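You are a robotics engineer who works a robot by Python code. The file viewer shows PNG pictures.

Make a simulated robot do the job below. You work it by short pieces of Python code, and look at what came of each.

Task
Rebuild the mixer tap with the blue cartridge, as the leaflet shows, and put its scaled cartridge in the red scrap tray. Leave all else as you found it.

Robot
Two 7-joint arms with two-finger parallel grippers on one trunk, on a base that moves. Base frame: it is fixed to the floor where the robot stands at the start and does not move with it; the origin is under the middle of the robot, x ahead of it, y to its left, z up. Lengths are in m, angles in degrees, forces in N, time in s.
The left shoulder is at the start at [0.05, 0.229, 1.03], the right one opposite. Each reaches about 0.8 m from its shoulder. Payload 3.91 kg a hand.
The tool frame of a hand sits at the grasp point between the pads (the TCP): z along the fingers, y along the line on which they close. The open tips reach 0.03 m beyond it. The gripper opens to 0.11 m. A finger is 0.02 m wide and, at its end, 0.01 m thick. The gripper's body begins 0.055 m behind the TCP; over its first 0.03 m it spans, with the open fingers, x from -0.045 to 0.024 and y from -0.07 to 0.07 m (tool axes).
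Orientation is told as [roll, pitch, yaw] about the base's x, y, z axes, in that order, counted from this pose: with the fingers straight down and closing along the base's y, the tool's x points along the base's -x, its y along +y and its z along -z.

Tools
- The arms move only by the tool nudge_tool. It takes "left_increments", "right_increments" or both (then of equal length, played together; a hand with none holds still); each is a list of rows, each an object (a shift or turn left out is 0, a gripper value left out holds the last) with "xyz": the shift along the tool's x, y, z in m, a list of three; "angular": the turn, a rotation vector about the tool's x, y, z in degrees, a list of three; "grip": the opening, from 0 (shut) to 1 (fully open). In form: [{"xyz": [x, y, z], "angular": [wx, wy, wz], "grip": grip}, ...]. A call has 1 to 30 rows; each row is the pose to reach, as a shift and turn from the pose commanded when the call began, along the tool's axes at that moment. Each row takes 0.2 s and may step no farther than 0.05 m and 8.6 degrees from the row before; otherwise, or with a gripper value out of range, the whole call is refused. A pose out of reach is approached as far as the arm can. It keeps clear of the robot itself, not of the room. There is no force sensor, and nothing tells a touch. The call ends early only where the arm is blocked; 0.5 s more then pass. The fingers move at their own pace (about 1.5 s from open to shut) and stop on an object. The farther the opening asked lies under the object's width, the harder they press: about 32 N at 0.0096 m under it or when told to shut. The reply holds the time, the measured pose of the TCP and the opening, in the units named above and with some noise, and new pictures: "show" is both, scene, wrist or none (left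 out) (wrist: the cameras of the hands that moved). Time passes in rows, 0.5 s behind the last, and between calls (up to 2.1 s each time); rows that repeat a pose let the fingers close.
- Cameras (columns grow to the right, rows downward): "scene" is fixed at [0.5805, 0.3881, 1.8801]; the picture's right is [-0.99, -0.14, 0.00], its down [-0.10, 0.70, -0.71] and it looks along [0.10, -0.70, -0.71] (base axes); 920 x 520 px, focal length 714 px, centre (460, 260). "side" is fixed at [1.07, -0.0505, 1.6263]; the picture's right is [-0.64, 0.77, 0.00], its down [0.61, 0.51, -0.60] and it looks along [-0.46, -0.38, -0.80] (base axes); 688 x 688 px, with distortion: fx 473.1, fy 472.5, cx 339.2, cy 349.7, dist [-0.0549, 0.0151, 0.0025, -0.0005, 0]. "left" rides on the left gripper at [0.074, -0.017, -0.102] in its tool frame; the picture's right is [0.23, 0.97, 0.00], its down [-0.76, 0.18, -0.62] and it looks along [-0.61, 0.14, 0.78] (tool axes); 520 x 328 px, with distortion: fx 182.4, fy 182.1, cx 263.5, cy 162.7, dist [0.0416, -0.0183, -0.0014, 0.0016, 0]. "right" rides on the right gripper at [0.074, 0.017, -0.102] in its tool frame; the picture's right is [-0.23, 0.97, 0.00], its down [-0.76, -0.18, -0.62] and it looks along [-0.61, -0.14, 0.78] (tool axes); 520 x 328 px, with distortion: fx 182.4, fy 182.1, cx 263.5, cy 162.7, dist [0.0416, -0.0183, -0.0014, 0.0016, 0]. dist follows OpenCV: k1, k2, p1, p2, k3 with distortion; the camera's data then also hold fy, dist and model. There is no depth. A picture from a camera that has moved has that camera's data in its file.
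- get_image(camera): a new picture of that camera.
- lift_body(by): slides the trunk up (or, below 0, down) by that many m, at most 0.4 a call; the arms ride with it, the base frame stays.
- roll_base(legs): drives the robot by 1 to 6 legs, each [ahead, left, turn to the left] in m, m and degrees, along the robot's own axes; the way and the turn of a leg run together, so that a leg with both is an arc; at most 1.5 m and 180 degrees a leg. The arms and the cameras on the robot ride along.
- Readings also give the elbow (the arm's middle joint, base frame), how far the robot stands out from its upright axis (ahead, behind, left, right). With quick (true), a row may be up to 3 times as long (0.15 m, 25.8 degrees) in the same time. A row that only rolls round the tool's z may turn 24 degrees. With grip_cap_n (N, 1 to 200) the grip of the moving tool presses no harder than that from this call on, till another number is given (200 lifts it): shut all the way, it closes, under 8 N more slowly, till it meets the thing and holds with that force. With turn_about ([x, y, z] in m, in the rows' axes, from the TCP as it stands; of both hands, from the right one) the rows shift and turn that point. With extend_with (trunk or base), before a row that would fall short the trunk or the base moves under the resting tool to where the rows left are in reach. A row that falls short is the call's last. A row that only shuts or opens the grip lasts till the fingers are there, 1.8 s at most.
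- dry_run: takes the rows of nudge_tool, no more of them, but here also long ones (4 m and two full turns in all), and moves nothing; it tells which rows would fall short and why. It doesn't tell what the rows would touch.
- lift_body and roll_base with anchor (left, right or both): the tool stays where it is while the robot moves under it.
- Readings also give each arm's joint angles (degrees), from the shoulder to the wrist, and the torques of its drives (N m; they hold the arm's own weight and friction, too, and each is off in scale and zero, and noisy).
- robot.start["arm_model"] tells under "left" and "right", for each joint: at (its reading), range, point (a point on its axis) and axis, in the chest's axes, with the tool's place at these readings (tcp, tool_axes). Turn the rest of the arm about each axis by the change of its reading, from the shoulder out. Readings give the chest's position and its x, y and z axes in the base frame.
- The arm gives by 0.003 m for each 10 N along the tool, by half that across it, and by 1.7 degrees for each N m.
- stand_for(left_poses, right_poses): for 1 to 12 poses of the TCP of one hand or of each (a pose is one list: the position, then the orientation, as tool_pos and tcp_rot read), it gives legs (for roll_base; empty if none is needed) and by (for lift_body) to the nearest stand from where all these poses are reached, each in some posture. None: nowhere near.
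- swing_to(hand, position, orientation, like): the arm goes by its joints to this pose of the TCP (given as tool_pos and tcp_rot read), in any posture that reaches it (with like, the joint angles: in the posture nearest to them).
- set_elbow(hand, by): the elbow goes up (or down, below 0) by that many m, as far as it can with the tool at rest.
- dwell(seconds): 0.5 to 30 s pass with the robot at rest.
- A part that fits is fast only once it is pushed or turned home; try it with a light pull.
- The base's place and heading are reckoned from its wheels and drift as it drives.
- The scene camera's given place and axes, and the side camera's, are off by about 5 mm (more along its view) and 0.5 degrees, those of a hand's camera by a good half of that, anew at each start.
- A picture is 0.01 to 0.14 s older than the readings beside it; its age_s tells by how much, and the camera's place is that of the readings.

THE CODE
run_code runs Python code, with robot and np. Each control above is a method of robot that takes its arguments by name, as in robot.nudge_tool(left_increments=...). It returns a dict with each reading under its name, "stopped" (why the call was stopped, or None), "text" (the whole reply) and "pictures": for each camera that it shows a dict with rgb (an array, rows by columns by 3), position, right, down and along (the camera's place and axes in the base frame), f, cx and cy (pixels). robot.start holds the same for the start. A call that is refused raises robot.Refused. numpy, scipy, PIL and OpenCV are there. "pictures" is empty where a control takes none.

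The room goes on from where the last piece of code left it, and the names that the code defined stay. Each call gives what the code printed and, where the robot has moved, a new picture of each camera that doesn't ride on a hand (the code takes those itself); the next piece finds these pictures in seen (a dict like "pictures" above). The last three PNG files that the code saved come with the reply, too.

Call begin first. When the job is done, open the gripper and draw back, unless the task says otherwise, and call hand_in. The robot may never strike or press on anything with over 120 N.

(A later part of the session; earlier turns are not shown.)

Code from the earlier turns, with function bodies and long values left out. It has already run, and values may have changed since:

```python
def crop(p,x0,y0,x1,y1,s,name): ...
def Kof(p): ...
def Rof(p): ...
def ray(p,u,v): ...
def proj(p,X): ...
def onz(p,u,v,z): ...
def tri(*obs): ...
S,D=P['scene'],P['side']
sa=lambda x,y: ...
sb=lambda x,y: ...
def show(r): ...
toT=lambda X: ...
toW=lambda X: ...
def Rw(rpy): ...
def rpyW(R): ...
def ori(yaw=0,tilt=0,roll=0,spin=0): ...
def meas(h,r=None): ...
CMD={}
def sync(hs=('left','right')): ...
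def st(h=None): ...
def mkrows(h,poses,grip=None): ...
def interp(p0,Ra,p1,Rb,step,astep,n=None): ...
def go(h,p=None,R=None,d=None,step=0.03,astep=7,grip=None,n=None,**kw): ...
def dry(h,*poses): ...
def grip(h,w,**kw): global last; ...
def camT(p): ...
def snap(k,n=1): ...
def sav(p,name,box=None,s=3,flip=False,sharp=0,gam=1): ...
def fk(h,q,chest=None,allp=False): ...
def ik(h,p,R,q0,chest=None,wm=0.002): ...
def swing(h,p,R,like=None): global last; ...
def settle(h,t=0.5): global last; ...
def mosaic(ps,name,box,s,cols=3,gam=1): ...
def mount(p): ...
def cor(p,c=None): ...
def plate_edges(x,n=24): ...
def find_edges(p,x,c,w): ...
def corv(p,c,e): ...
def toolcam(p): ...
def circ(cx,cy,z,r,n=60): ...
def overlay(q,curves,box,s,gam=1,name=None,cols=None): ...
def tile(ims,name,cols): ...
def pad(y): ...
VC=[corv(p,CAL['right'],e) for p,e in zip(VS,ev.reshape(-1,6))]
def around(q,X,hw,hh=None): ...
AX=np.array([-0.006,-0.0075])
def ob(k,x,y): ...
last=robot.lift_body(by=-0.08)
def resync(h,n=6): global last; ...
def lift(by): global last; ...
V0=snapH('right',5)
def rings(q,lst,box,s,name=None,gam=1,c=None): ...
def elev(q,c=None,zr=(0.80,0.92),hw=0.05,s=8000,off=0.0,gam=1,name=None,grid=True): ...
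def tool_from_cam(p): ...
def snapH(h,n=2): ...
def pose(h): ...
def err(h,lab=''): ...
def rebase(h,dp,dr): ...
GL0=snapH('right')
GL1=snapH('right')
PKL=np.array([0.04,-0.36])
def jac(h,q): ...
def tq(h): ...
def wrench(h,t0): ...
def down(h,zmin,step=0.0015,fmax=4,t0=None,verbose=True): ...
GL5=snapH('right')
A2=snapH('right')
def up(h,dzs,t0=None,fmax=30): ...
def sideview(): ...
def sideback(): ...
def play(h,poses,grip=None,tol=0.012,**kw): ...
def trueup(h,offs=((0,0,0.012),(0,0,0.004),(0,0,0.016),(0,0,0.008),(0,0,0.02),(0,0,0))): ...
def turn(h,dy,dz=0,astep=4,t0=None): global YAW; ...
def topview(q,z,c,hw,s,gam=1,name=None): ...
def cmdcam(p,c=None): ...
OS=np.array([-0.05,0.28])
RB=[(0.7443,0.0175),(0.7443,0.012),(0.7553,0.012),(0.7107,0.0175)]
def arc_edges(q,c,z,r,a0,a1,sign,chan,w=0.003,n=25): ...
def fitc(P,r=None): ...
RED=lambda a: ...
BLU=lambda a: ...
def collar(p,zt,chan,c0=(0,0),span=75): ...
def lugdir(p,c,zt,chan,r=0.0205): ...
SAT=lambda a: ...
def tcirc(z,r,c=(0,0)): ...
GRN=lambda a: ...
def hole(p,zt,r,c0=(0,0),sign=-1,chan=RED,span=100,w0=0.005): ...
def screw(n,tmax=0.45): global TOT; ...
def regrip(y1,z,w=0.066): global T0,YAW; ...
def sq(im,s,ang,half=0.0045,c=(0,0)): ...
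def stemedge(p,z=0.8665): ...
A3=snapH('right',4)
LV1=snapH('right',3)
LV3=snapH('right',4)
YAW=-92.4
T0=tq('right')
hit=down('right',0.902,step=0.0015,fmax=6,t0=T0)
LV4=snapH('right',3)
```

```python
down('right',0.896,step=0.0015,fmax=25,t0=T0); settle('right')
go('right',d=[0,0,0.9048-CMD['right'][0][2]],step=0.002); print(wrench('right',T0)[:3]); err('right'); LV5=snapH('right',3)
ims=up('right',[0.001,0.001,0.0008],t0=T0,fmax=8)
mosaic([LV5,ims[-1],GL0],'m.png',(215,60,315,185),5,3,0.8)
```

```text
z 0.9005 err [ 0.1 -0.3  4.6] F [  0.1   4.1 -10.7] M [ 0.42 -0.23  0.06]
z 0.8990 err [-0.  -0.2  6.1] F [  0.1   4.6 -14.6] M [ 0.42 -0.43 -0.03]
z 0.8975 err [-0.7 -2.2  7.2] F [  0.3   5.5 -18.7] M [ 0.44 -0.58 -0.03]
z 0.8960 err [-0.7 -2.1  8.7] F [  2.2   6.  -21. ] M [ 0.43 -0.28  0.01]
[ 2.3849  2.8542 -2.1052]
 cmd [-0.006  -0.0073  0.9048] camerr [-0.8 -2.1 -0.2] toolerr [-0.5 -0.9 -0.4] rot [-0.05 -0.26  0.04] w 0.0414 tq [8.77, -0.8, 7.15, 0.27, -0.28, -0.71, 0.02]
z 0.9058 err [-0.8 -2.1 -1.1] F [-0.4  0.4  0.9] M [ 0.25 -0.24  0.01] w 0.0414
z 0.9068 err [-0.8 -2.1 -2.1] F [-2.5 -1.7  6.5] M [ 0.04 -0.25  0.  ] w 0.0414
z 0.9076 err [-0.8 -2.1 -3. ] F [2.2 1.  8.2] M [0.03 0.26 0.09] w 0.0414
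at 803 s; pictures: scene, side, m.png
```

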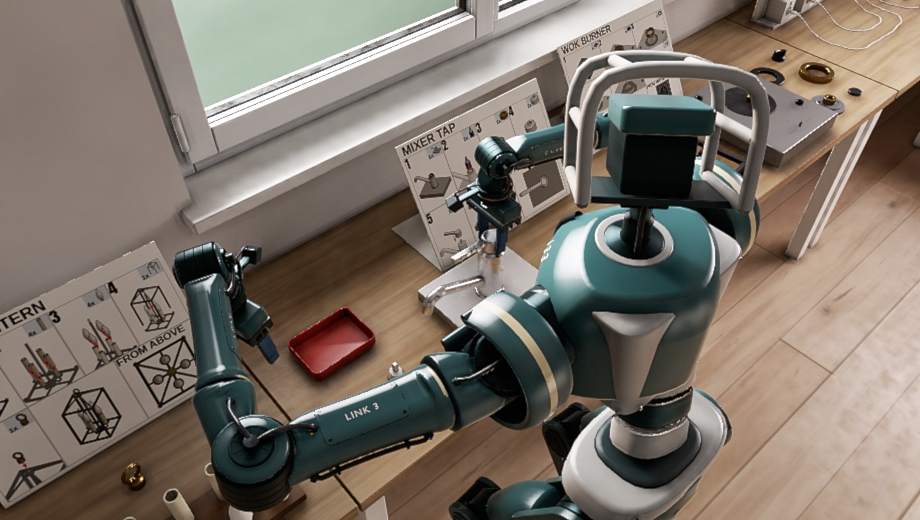

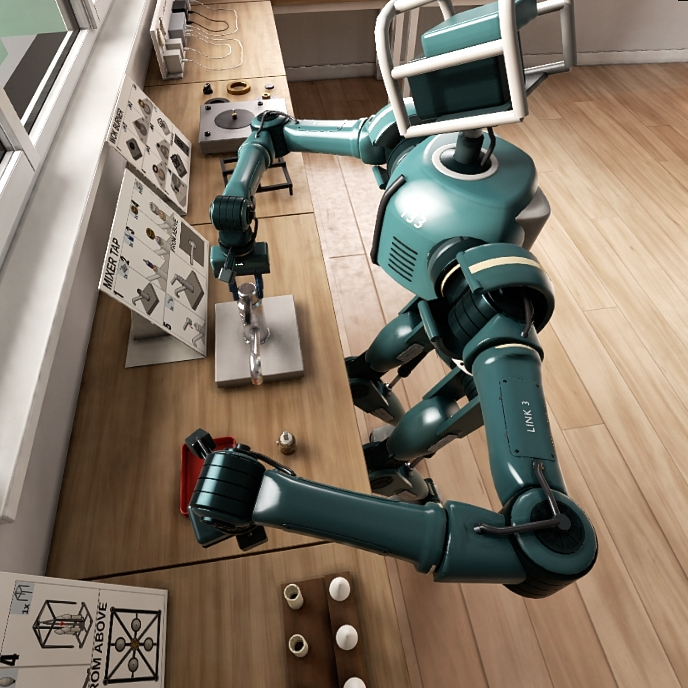

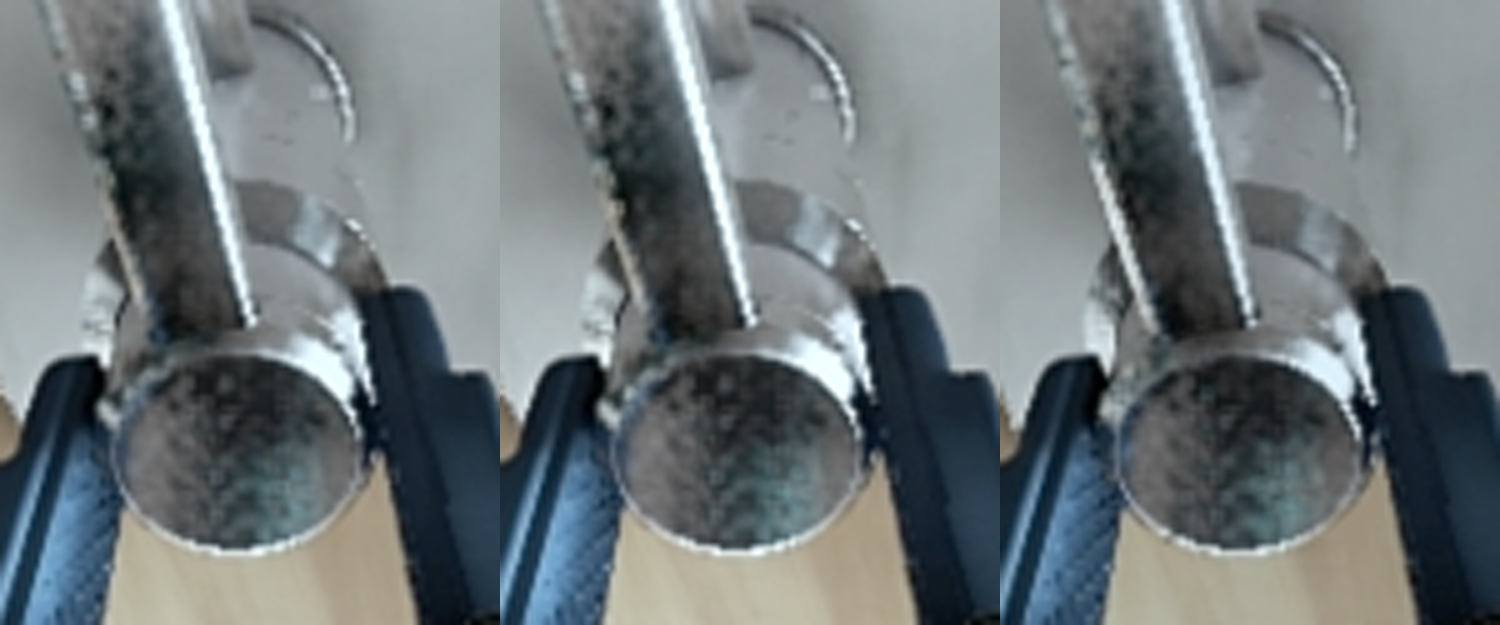

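```python
go('right',d=[0,0,-0.0055],step=0.002); go('right',d=[0,0,0.0025],step=0.002); grip('right',0.047); grip('right',0.075)
go('right',[*AX,0.97],step=0.012); go('right',[0,0,0.99],step=0.012,grip=1); go('right',R=ori(0),astep=15)
go('right',[0.0,-0.007,0.99],ori(0,-20,0,0)); settle('right'); F1=snapH('right',4)
tile([topview(q,0.896,(AX[0],0.06),0.11,3400) for q in (VC[11],cor(F1))],'t.png',2)
go('right',[0.02,-0.10,0.99],ori(0),step=0.02,astep=6); go('right',[0.0,-0.17,1.04],ori(-20))
Rv=ori(45,60,0,0); dry('right',([-0.04,-0.12,0.97],Rv),([-0.055,-0.06,0.90],Rv)); st('right')
```

```text
every row is in reach
right p [ 0.0015 -0.1691  1.0406] rpy [  0.1  -0.4 -19.8] err mm [1.5 0.9 0.6] rot err [-0.  -0.4  0.2] w 0.1103 q [87.8, 59.9, -69.0, 112.0, -83.9, 107.7, -107.2] tq [7.59, 0.36, 6.58, -0.87, -0.06, 0.11, -0.04] elb [-0.19 -0.38  1.14]
at 815 s; pictures: scene, side, t.png
```

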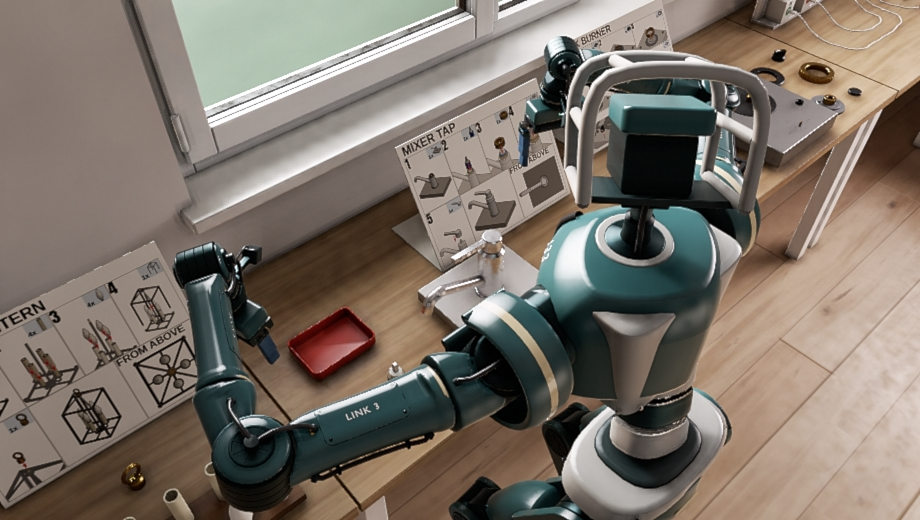

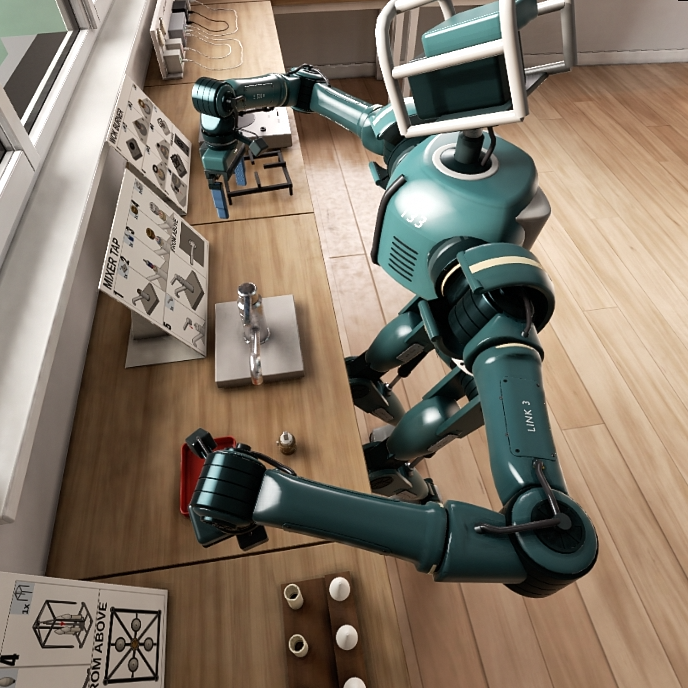

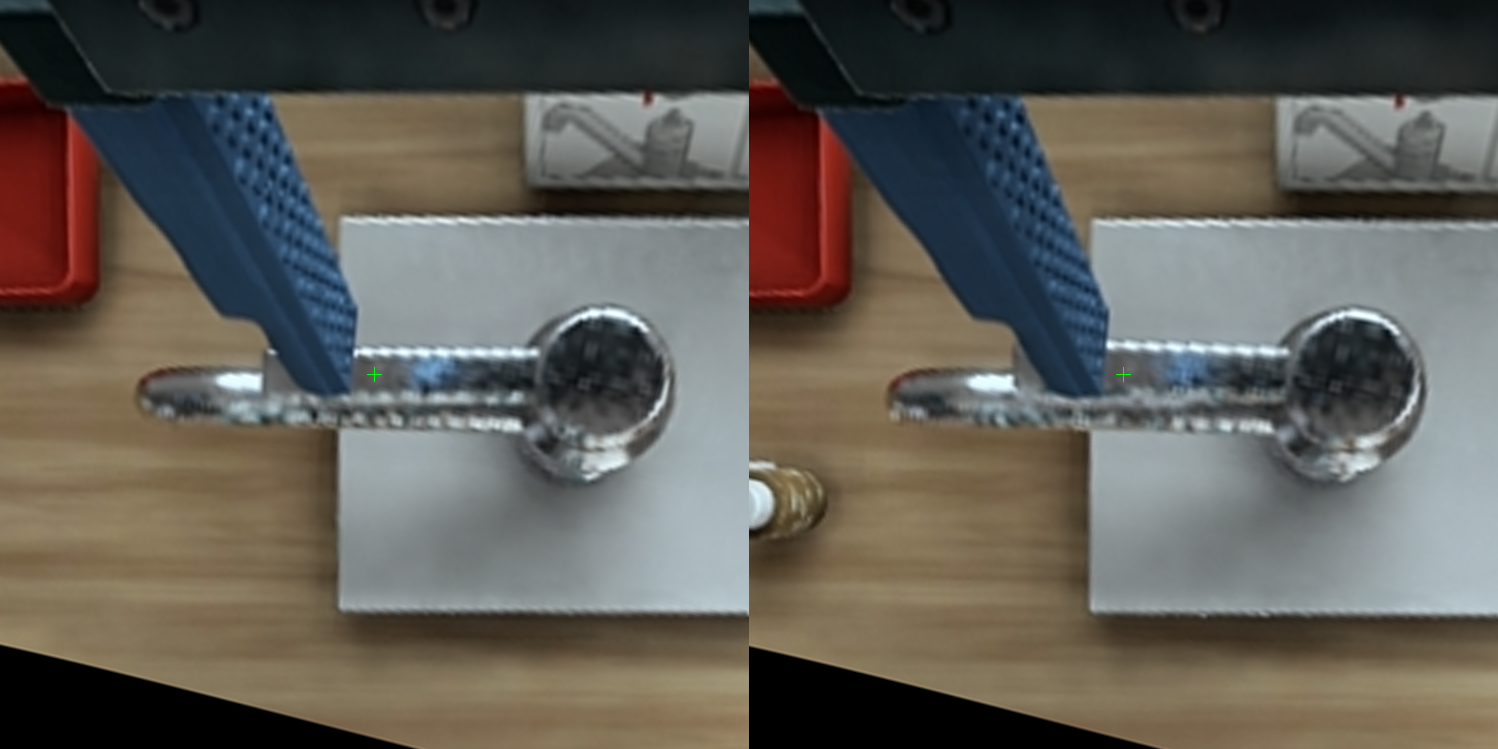

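```python
go('right',[-0.04,-0.12,0.97],Rv,step=0.02,astep=6); go('right',[-0.055,-0.06,0.90],step=0.015); settle('right'); V2=snapH('right',4)
tile([elev(cor(p),off=0.021) for p in (V0,V2)],'r.png',2)
go('right',[-0.04,-0.12,0.97],step=0.02); go('right',[0.0,-0.17,1.04],ori(-20),step=0.02,astep=6); st('right')
CMD['left']=pose('left'); st('left')
dry('left',([-0.02,0.38,0.95],ori(90)),([*OS,0.88],ori(90)),([*OS,0.775],ori(90)),([0.111,0.324,0.85],ori(90)),([0.111,0.324,0.775],ori(90)))
```

```text
right p [-0.0003 -0.1711  1.0403] rpy [  0.3   0.1 -20. ] err mm [-0.3 -1.1  0.3] rot err [ 0.3 -0.  -0. ] w 0.1103 q [81.3, 58.1, -60.2, 111.6, -85.9, 112.4, -106.9] tq [7.11, 1.67, 6.98, 0.01, -0.03, -0.14, 0.02] elb [-0.18 -0.38  1.11]
left p [0.0013 0.5093 1.0005] rpy [ -0.2   9.9 104.9] err mm [-0.9 -0.2  0. ] rot err [0.1 0.  0. ] w 0.0703 q [115.0, 79.6, -108.2, 101.7, -76.5, 89.4, -53.2] tq [9.21, -4.83, 6.96, -0.31, 0.15, 0.06, 0.07] elb [-0.29  0.63  1.16]
every row is in reach
at 825 s; pictures: scene, side, r.png
```

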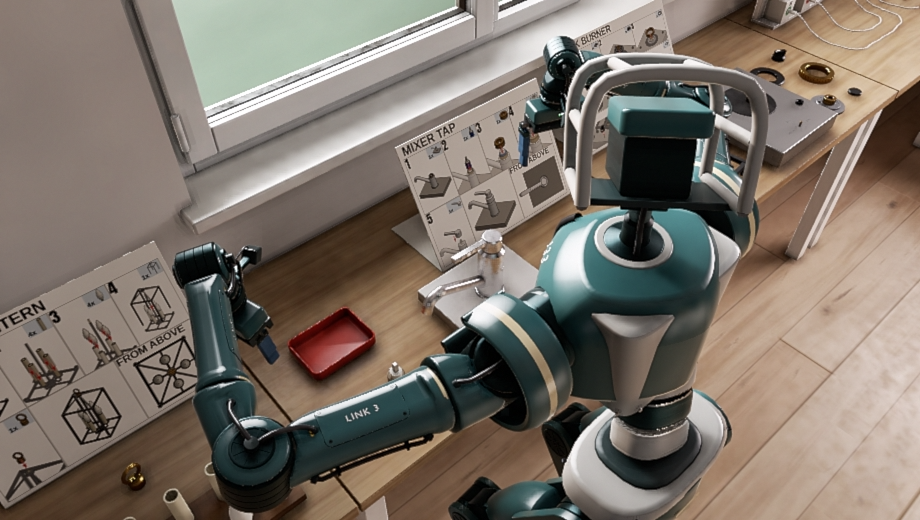

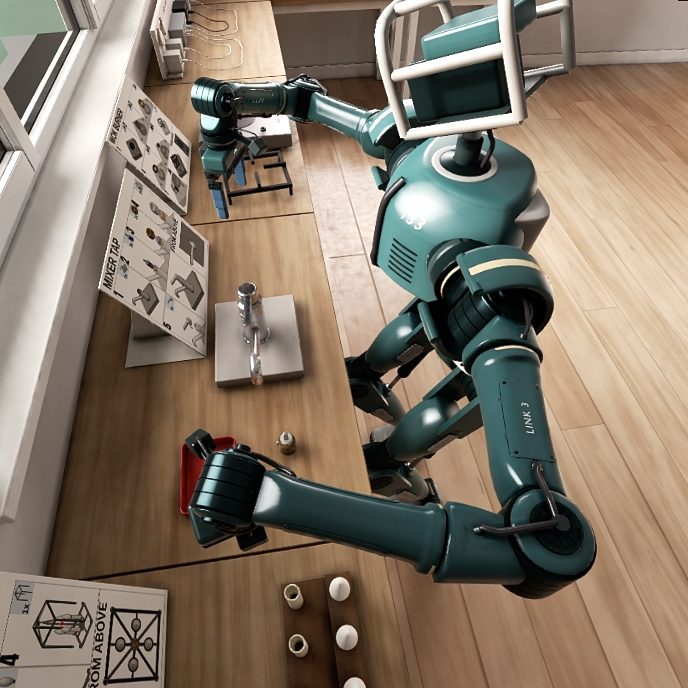

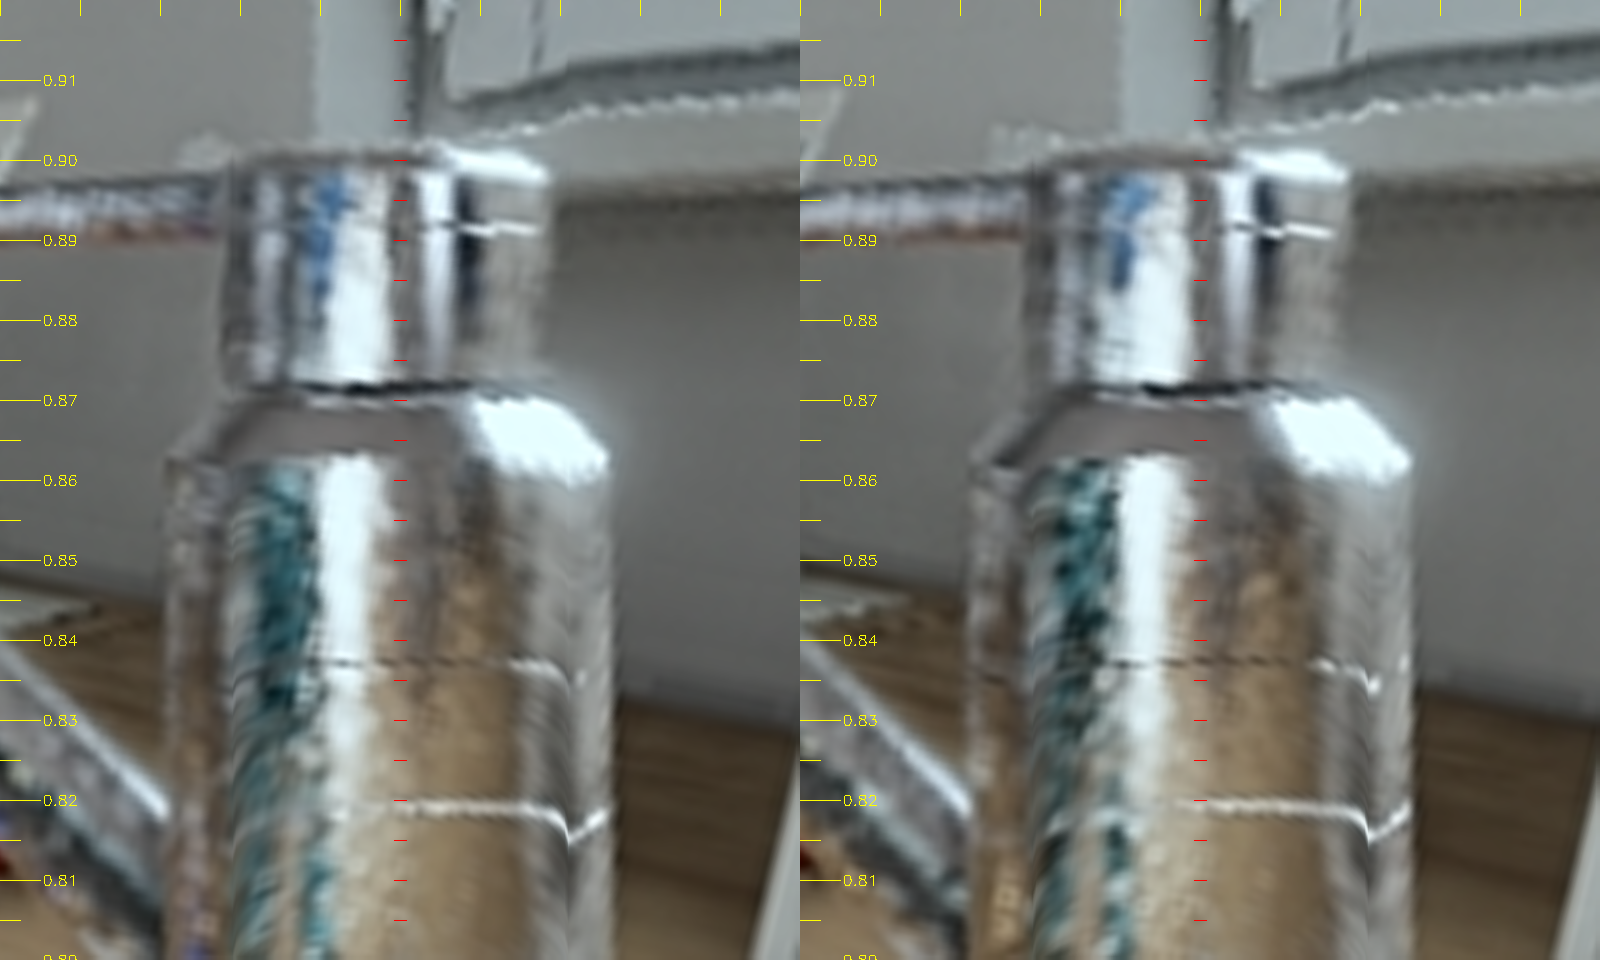

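```python
go('left',[-0.02,0.38,0.95],ori(110),step=0.02); go('left',R=ori(180),astep=15); go('left',[*OS,0.88],step=0.02,grip=0.04/0.11); go('left',[*OS,0.83],step=0.012); rebase('left',*trueup('left')); st('left')
LA=snapH('left',3); rings(cmdcam(LA),RB,(215,55,315,165),8,'l.png',gam=0.8,c=OS)
```

```text
bias mm [-0.53  0.58 -0.41] sd [0.42 0.42 0.33] deg [ 0.33  0.05 -0.14]
left p [-0.0502  0.2807  0.8287] rpy [  0.4   0.  179.9] err mm [-0.2  0.7 -1.3] rot err [-0.4  0.  -0.1] w 0.0401 q [94.9, 46.2, -118.7, 121.2, -100.4, 66.5, 76.0] tq [11.17, 0.21, 5.69, 1.09, 0.04, 0.05, -0.01] elb [-0.13  0.54  1.14]
at 836 s; pictures: scene, side, l.png
```

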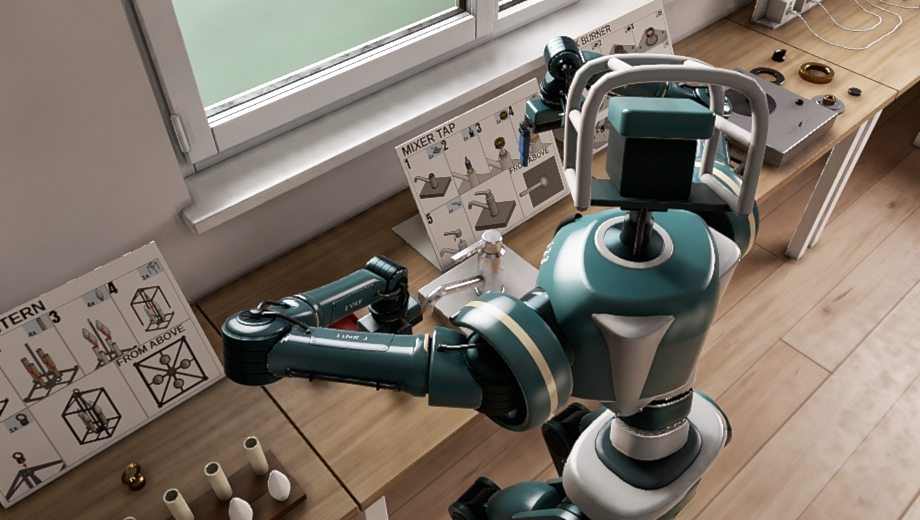

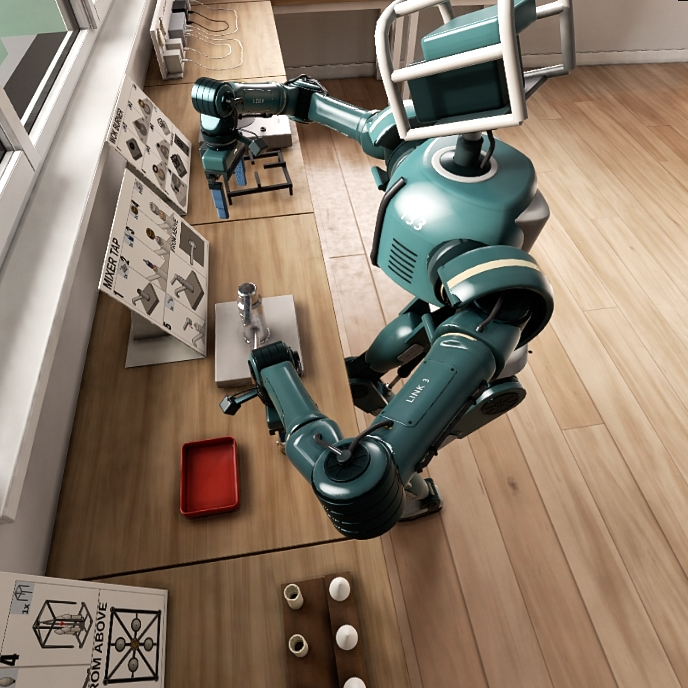

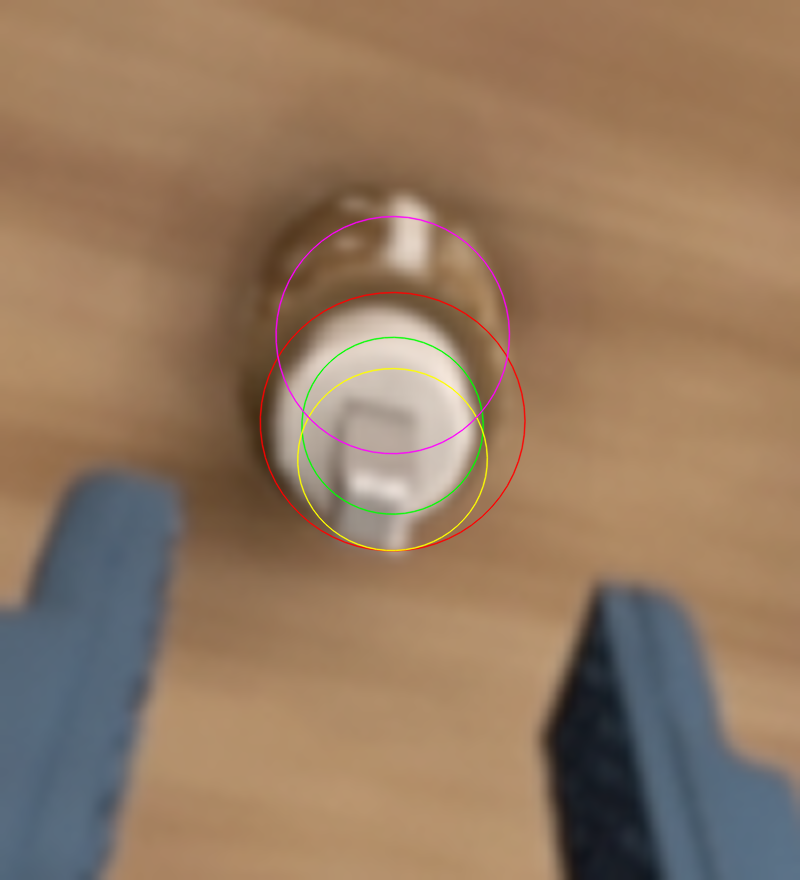

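```python
go('left',[*OS,0.789],step=0.006); settle('left'); err('left'); LB=snapH('left',3); w=last['left_width']/2
overlay(toolcam(LB),[pad(w),pad(-w),tcirc(0.0335,0.012)],(210,75,320,185),8,0.8,'l.png')
```

```text
cmd [-0.05   0.28   0.789] camerr [-0.2 -1.  -0.2] toolerr [ 0.5  1.3 -0.2] rot [-0.33  0.08 -0.05] w 0.0401 tq [12.04, 1.15, 5.22, 1.47, -0.03, 0.16, 0.02]
at 839 s; pictures: scene, side, l.png
```

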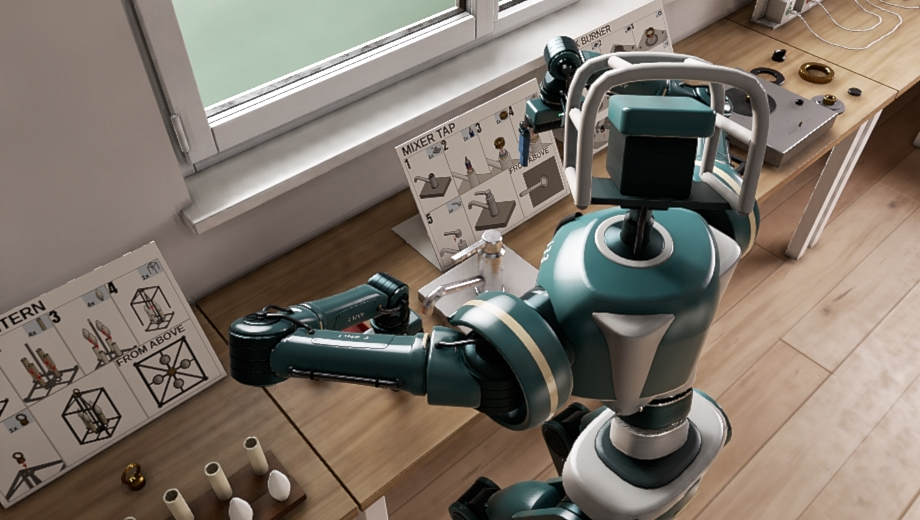

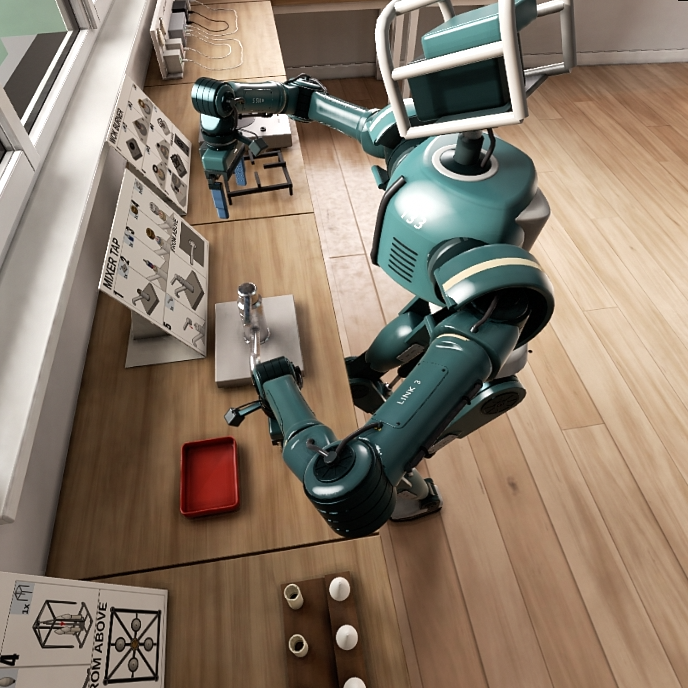

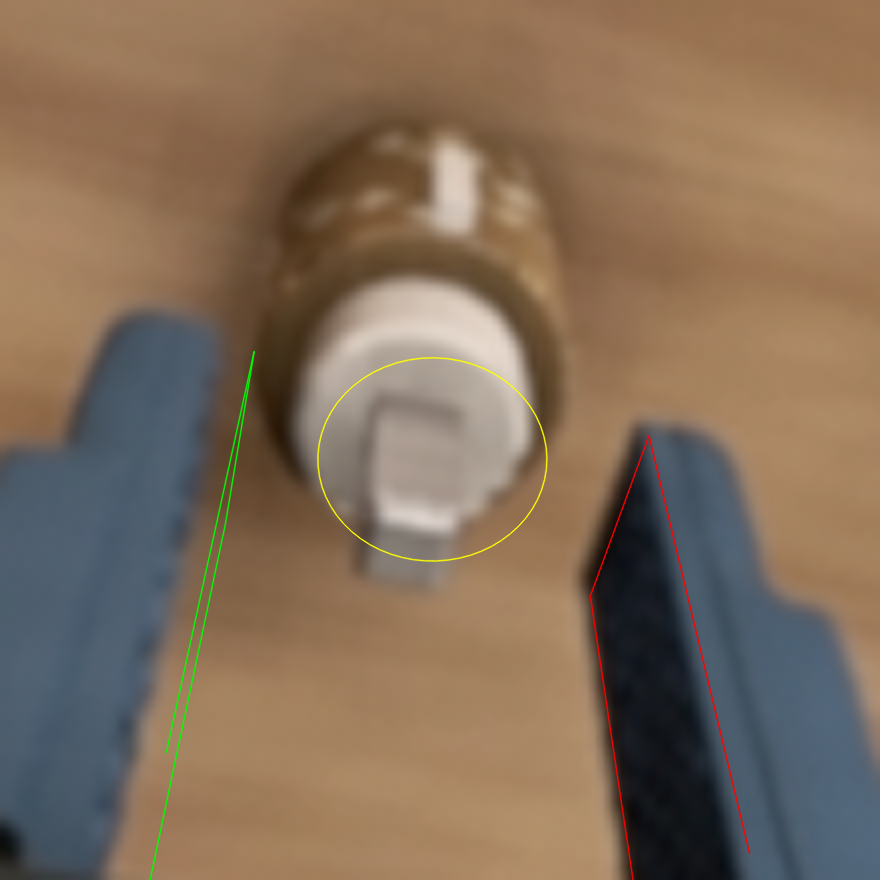

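```python
grip('left',0.017,grip_cap_n=200); grip('left',0); settle('left'); print(last['left_width'])
go('left',d=[0,0,0.02],step=0.006); LC=snapH('left',2)
assert 0.006<last['left_width']<0.011
go('left',[*OS,0.86],step=0.012); TR=np.array([0.111,0.324]); go('left',[*TR,0.86],step=0.015); LD=snapH('left',2); go('left',[*TR,0.81],step=0.01); go('left',[*TR,0.803],step=0.004)
down('left',0.785,fmax=3); LE=snapH('left',2); st('left')
mosaic([LC,LD,LE],'l.png',(150,0,380,190),2.5,3,0.8)
```

```text
0.0081
z 0.8015 err [ 1.3  1.1 -0.4] F [-2.4  0.8  1.1] M [-0.09 -0.54  0.03]
z 0.8000 err [0.9 0.3 0.3] F [-1.4  0.9  0.3] M [-0.11 -0.45  0.08]
z 0.7985 err [ 0.8 -0.2 -2.1] F [-1.9  0.9  1.3] M [-0.09 -0.44  0.06]
z 0.7970 err [ 1.1  0.5 -0.5] F [-2.4  1.9  1.3] M [-0.27 -0.64  0.06]
z 0.7955 err [ 0.4 -1.3 -1.2] F [-0.7  1.5  1. ] M [-0.2  -0.3   0.03]
z 0.7940 err [ 1.3 -0.2 -0.6] F [-3.6  1.1  1.5] M [-0.11 -0.88  0.09]
z 0.7925 err [ 0.4 -0.3 -0.6] F [-3.2  2.1 -0. ] M [-0.21 -0.6   0.11]
z 0.7910 err [0.1 0.  1. ] F [-2.8  2.3 -4.1] M [-0.16 -0.55  0.02]
left p [0.1118 0.3238 0.7927] rpy [  0.3   0.1 179.8] err mm [ 0.8 -0.2  1.7] rot err [-0.3 -0.1 -0.2] w 0.008 q [88.1, 35.5, -115.2, 79.4, -86.2, 63.6, 43.1] tq [12.31, 0.88, 4.18, -0.09, -0.14, 0.31, 0.01] elb [-0.1   0.5   1.11]
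at 853 s; pictures: scene, side, l.png
```

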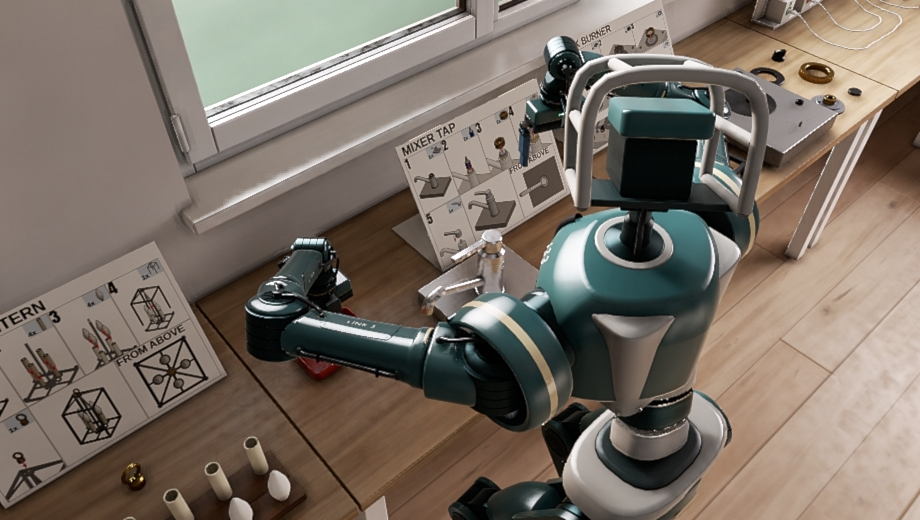

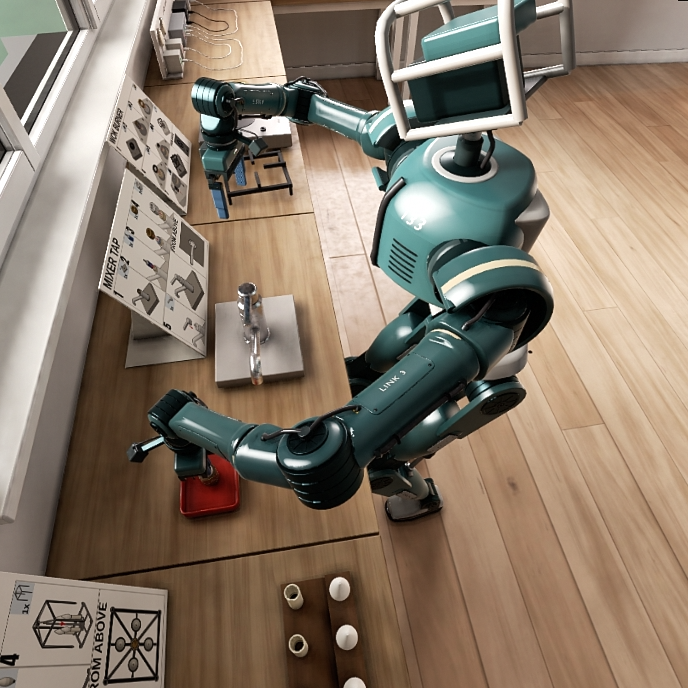

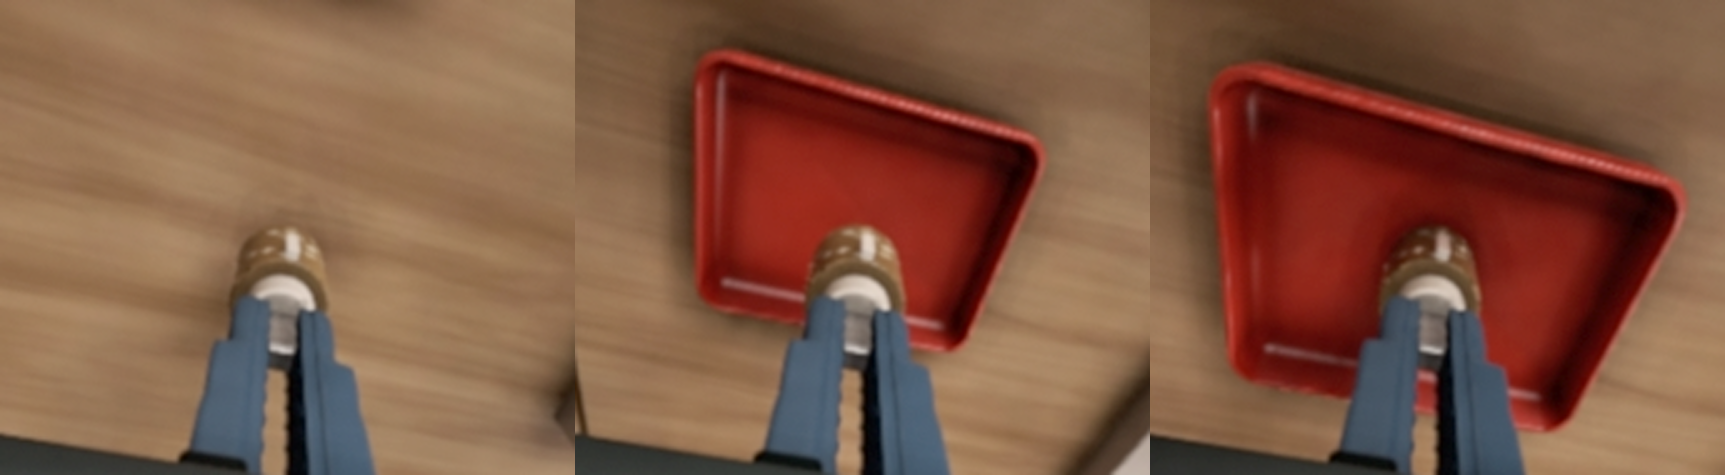

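```python
go('left',[*TR,0.7925],step=0.002); grip('left',0.014); grip('left',0.045)
go('left',[*TR,0.90],step=0.012); LF=snapH('left',2); grip('left',0.11); go('left',[-0.03,0.36,1.03],step=0.025); st()
last=robot.roll_base(legs=[[-0.42,0,0]]); show(last)
S2=robot.get_image(camera='scene')['pictures']['scene']; D2=robot.get_image(camera='side')['pictures']['side']
mosaic([D,D2],'m.png',(60,60,400,688),2,2); mosaic([LF],'l.png',(150,0,380,190),4,1)
```

```text
left p [-0.0309  0.3607  1.0278] rpy [  0.5   0.2 179.9] err mm [-0.9  0.7 -2.2] rot err [-0.5 -0.2 -0.1] w 0.1097 q [119.2, 62.2, -107.1, 119.3, -74.0, 91.0, 55.0] tq [9.24, -3.79, 6.06, -1.19, 0.12, 0.26, 0.0] elb [-0.22  0.6   1.21]
right p [-0.0017 -0.1709  1.0394] rpy [  0.3  -0.1 -19.9] err mm [-1.7 -0.9 -0.6] rot err [ 0.2 -0.2  0.1] w 0.1103 q [79.8, 57.8, -58.5, 111.7, -86.6, 112.9, -107.0] tq [7.31, 2.05, 6.39, 0.1, -0.05, -0.11, 0.03] elb [-0.18 -0.38  1.11]
{'stopped': None, 'left_tool_pos': [0.5583, -0.0722, 1.0291], 'left_tcp_rot': [0.5, 0.1, 139.5], 'left_width': 0.1097, 'right_tool_pos': [0.2382, -0.4985, 1.0395], 'right_tcp_rot': [0.3, -0.1, -60.2], 'right_width': 0.1103, 'robot x, y, heading': [0.0989, -0.0247, -40.3], 'stands out': [0.482, 0.295, 0.561, 0.554], 'chest position': [0.1011, -0.0236, 1.1328]}
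at 864 s; pictures: scene, side, m.png, l.png
```

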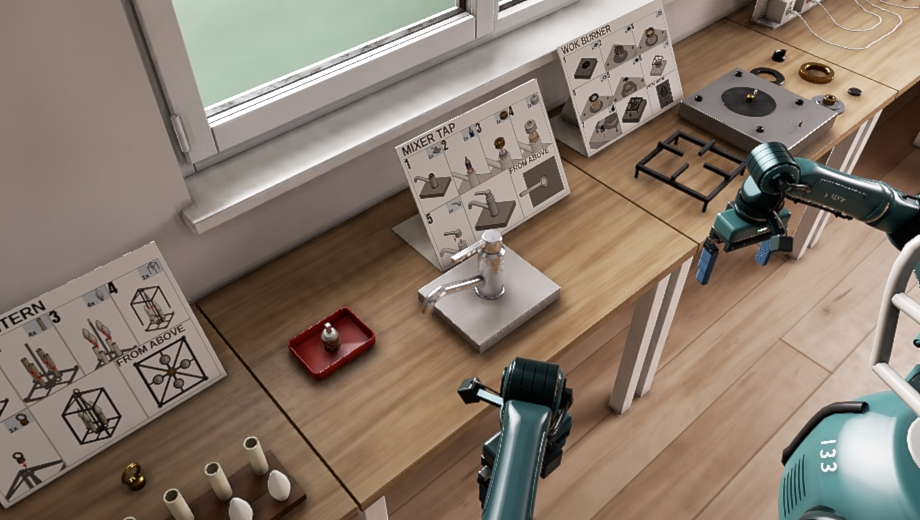

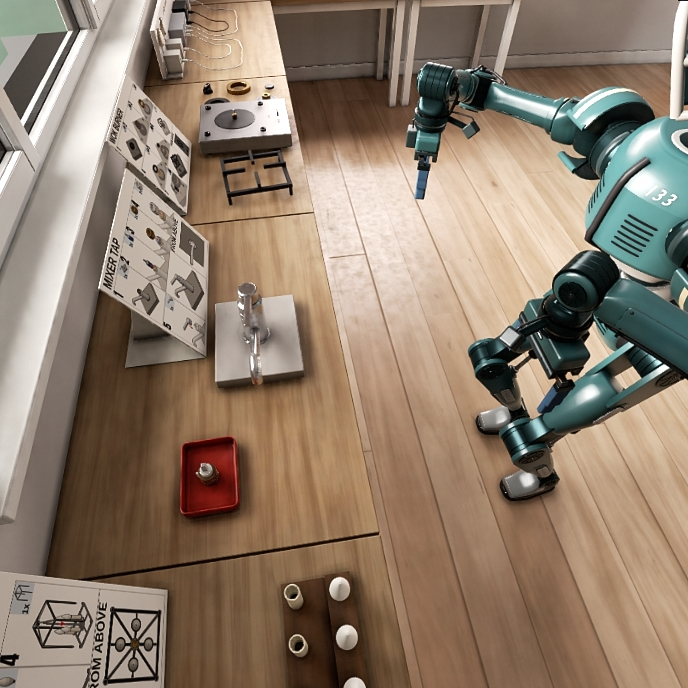

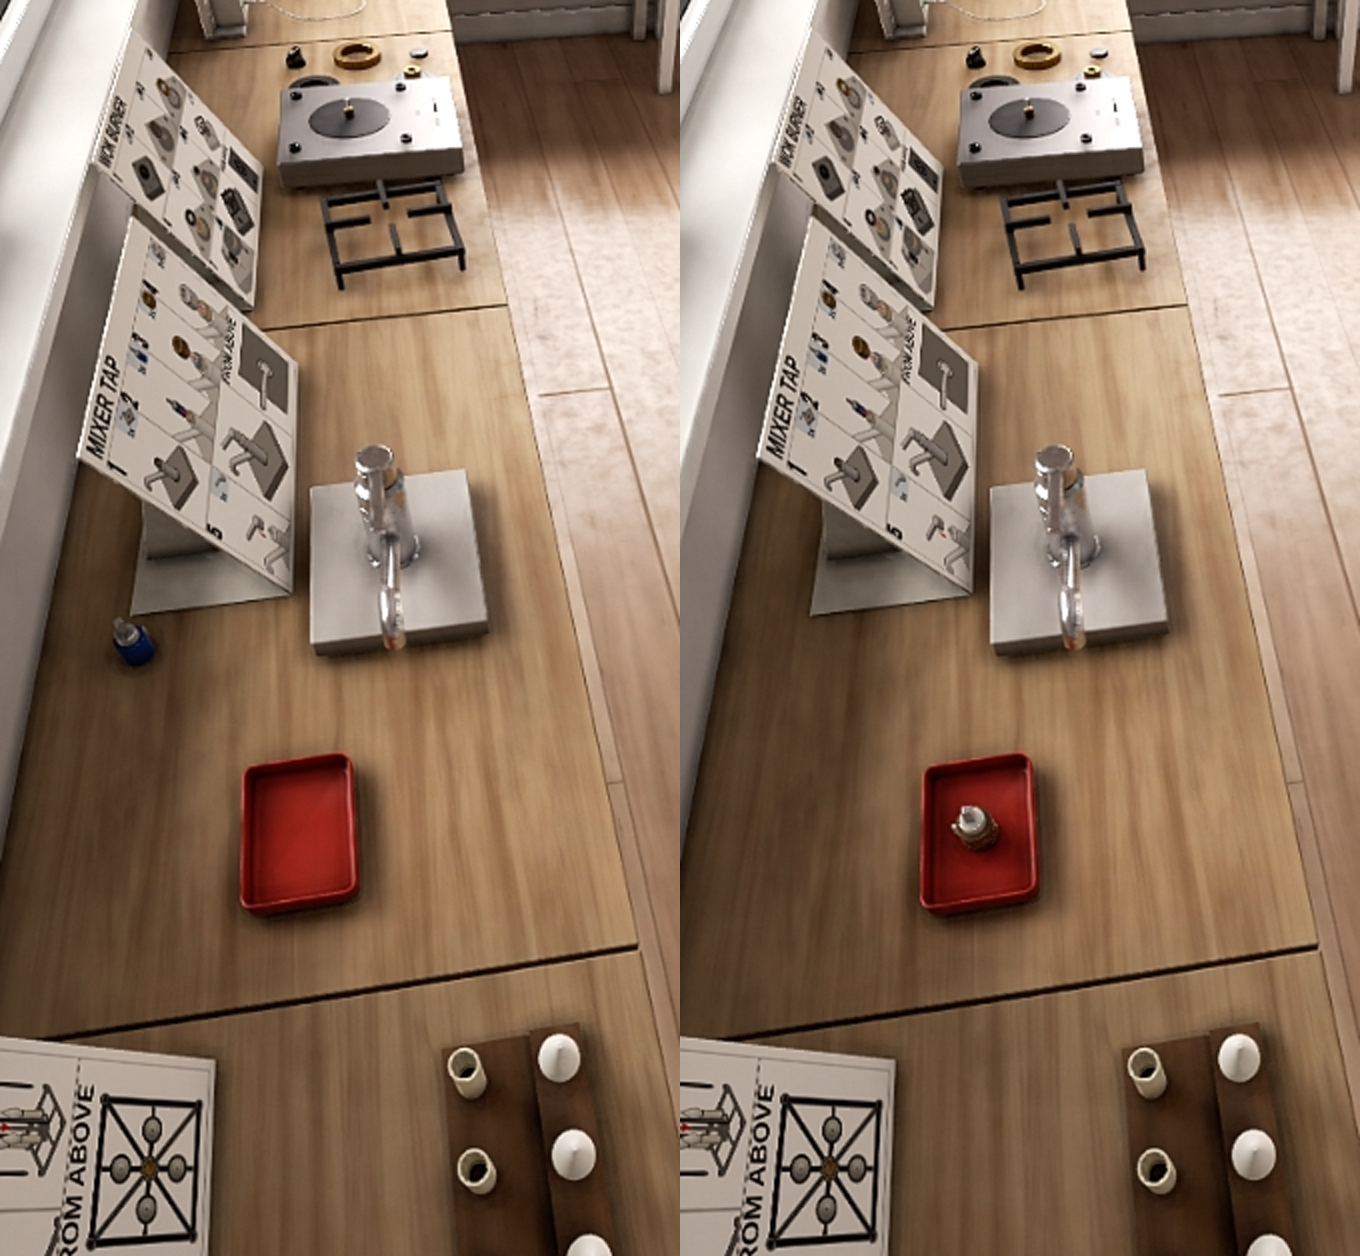

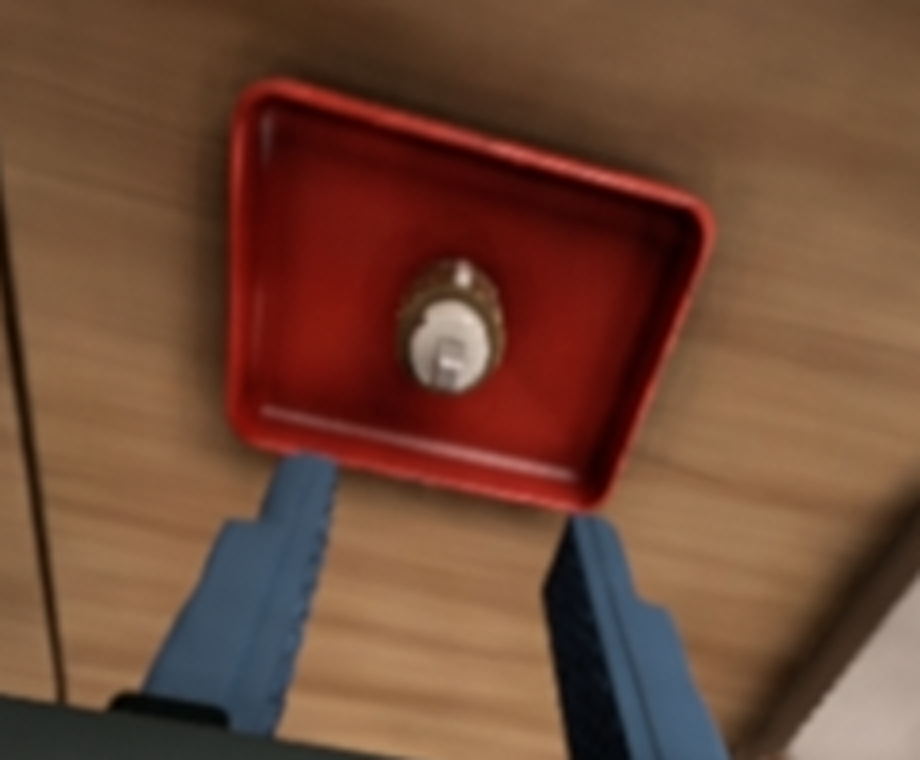

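Request:
hand_in()

```text
Handed in.
```

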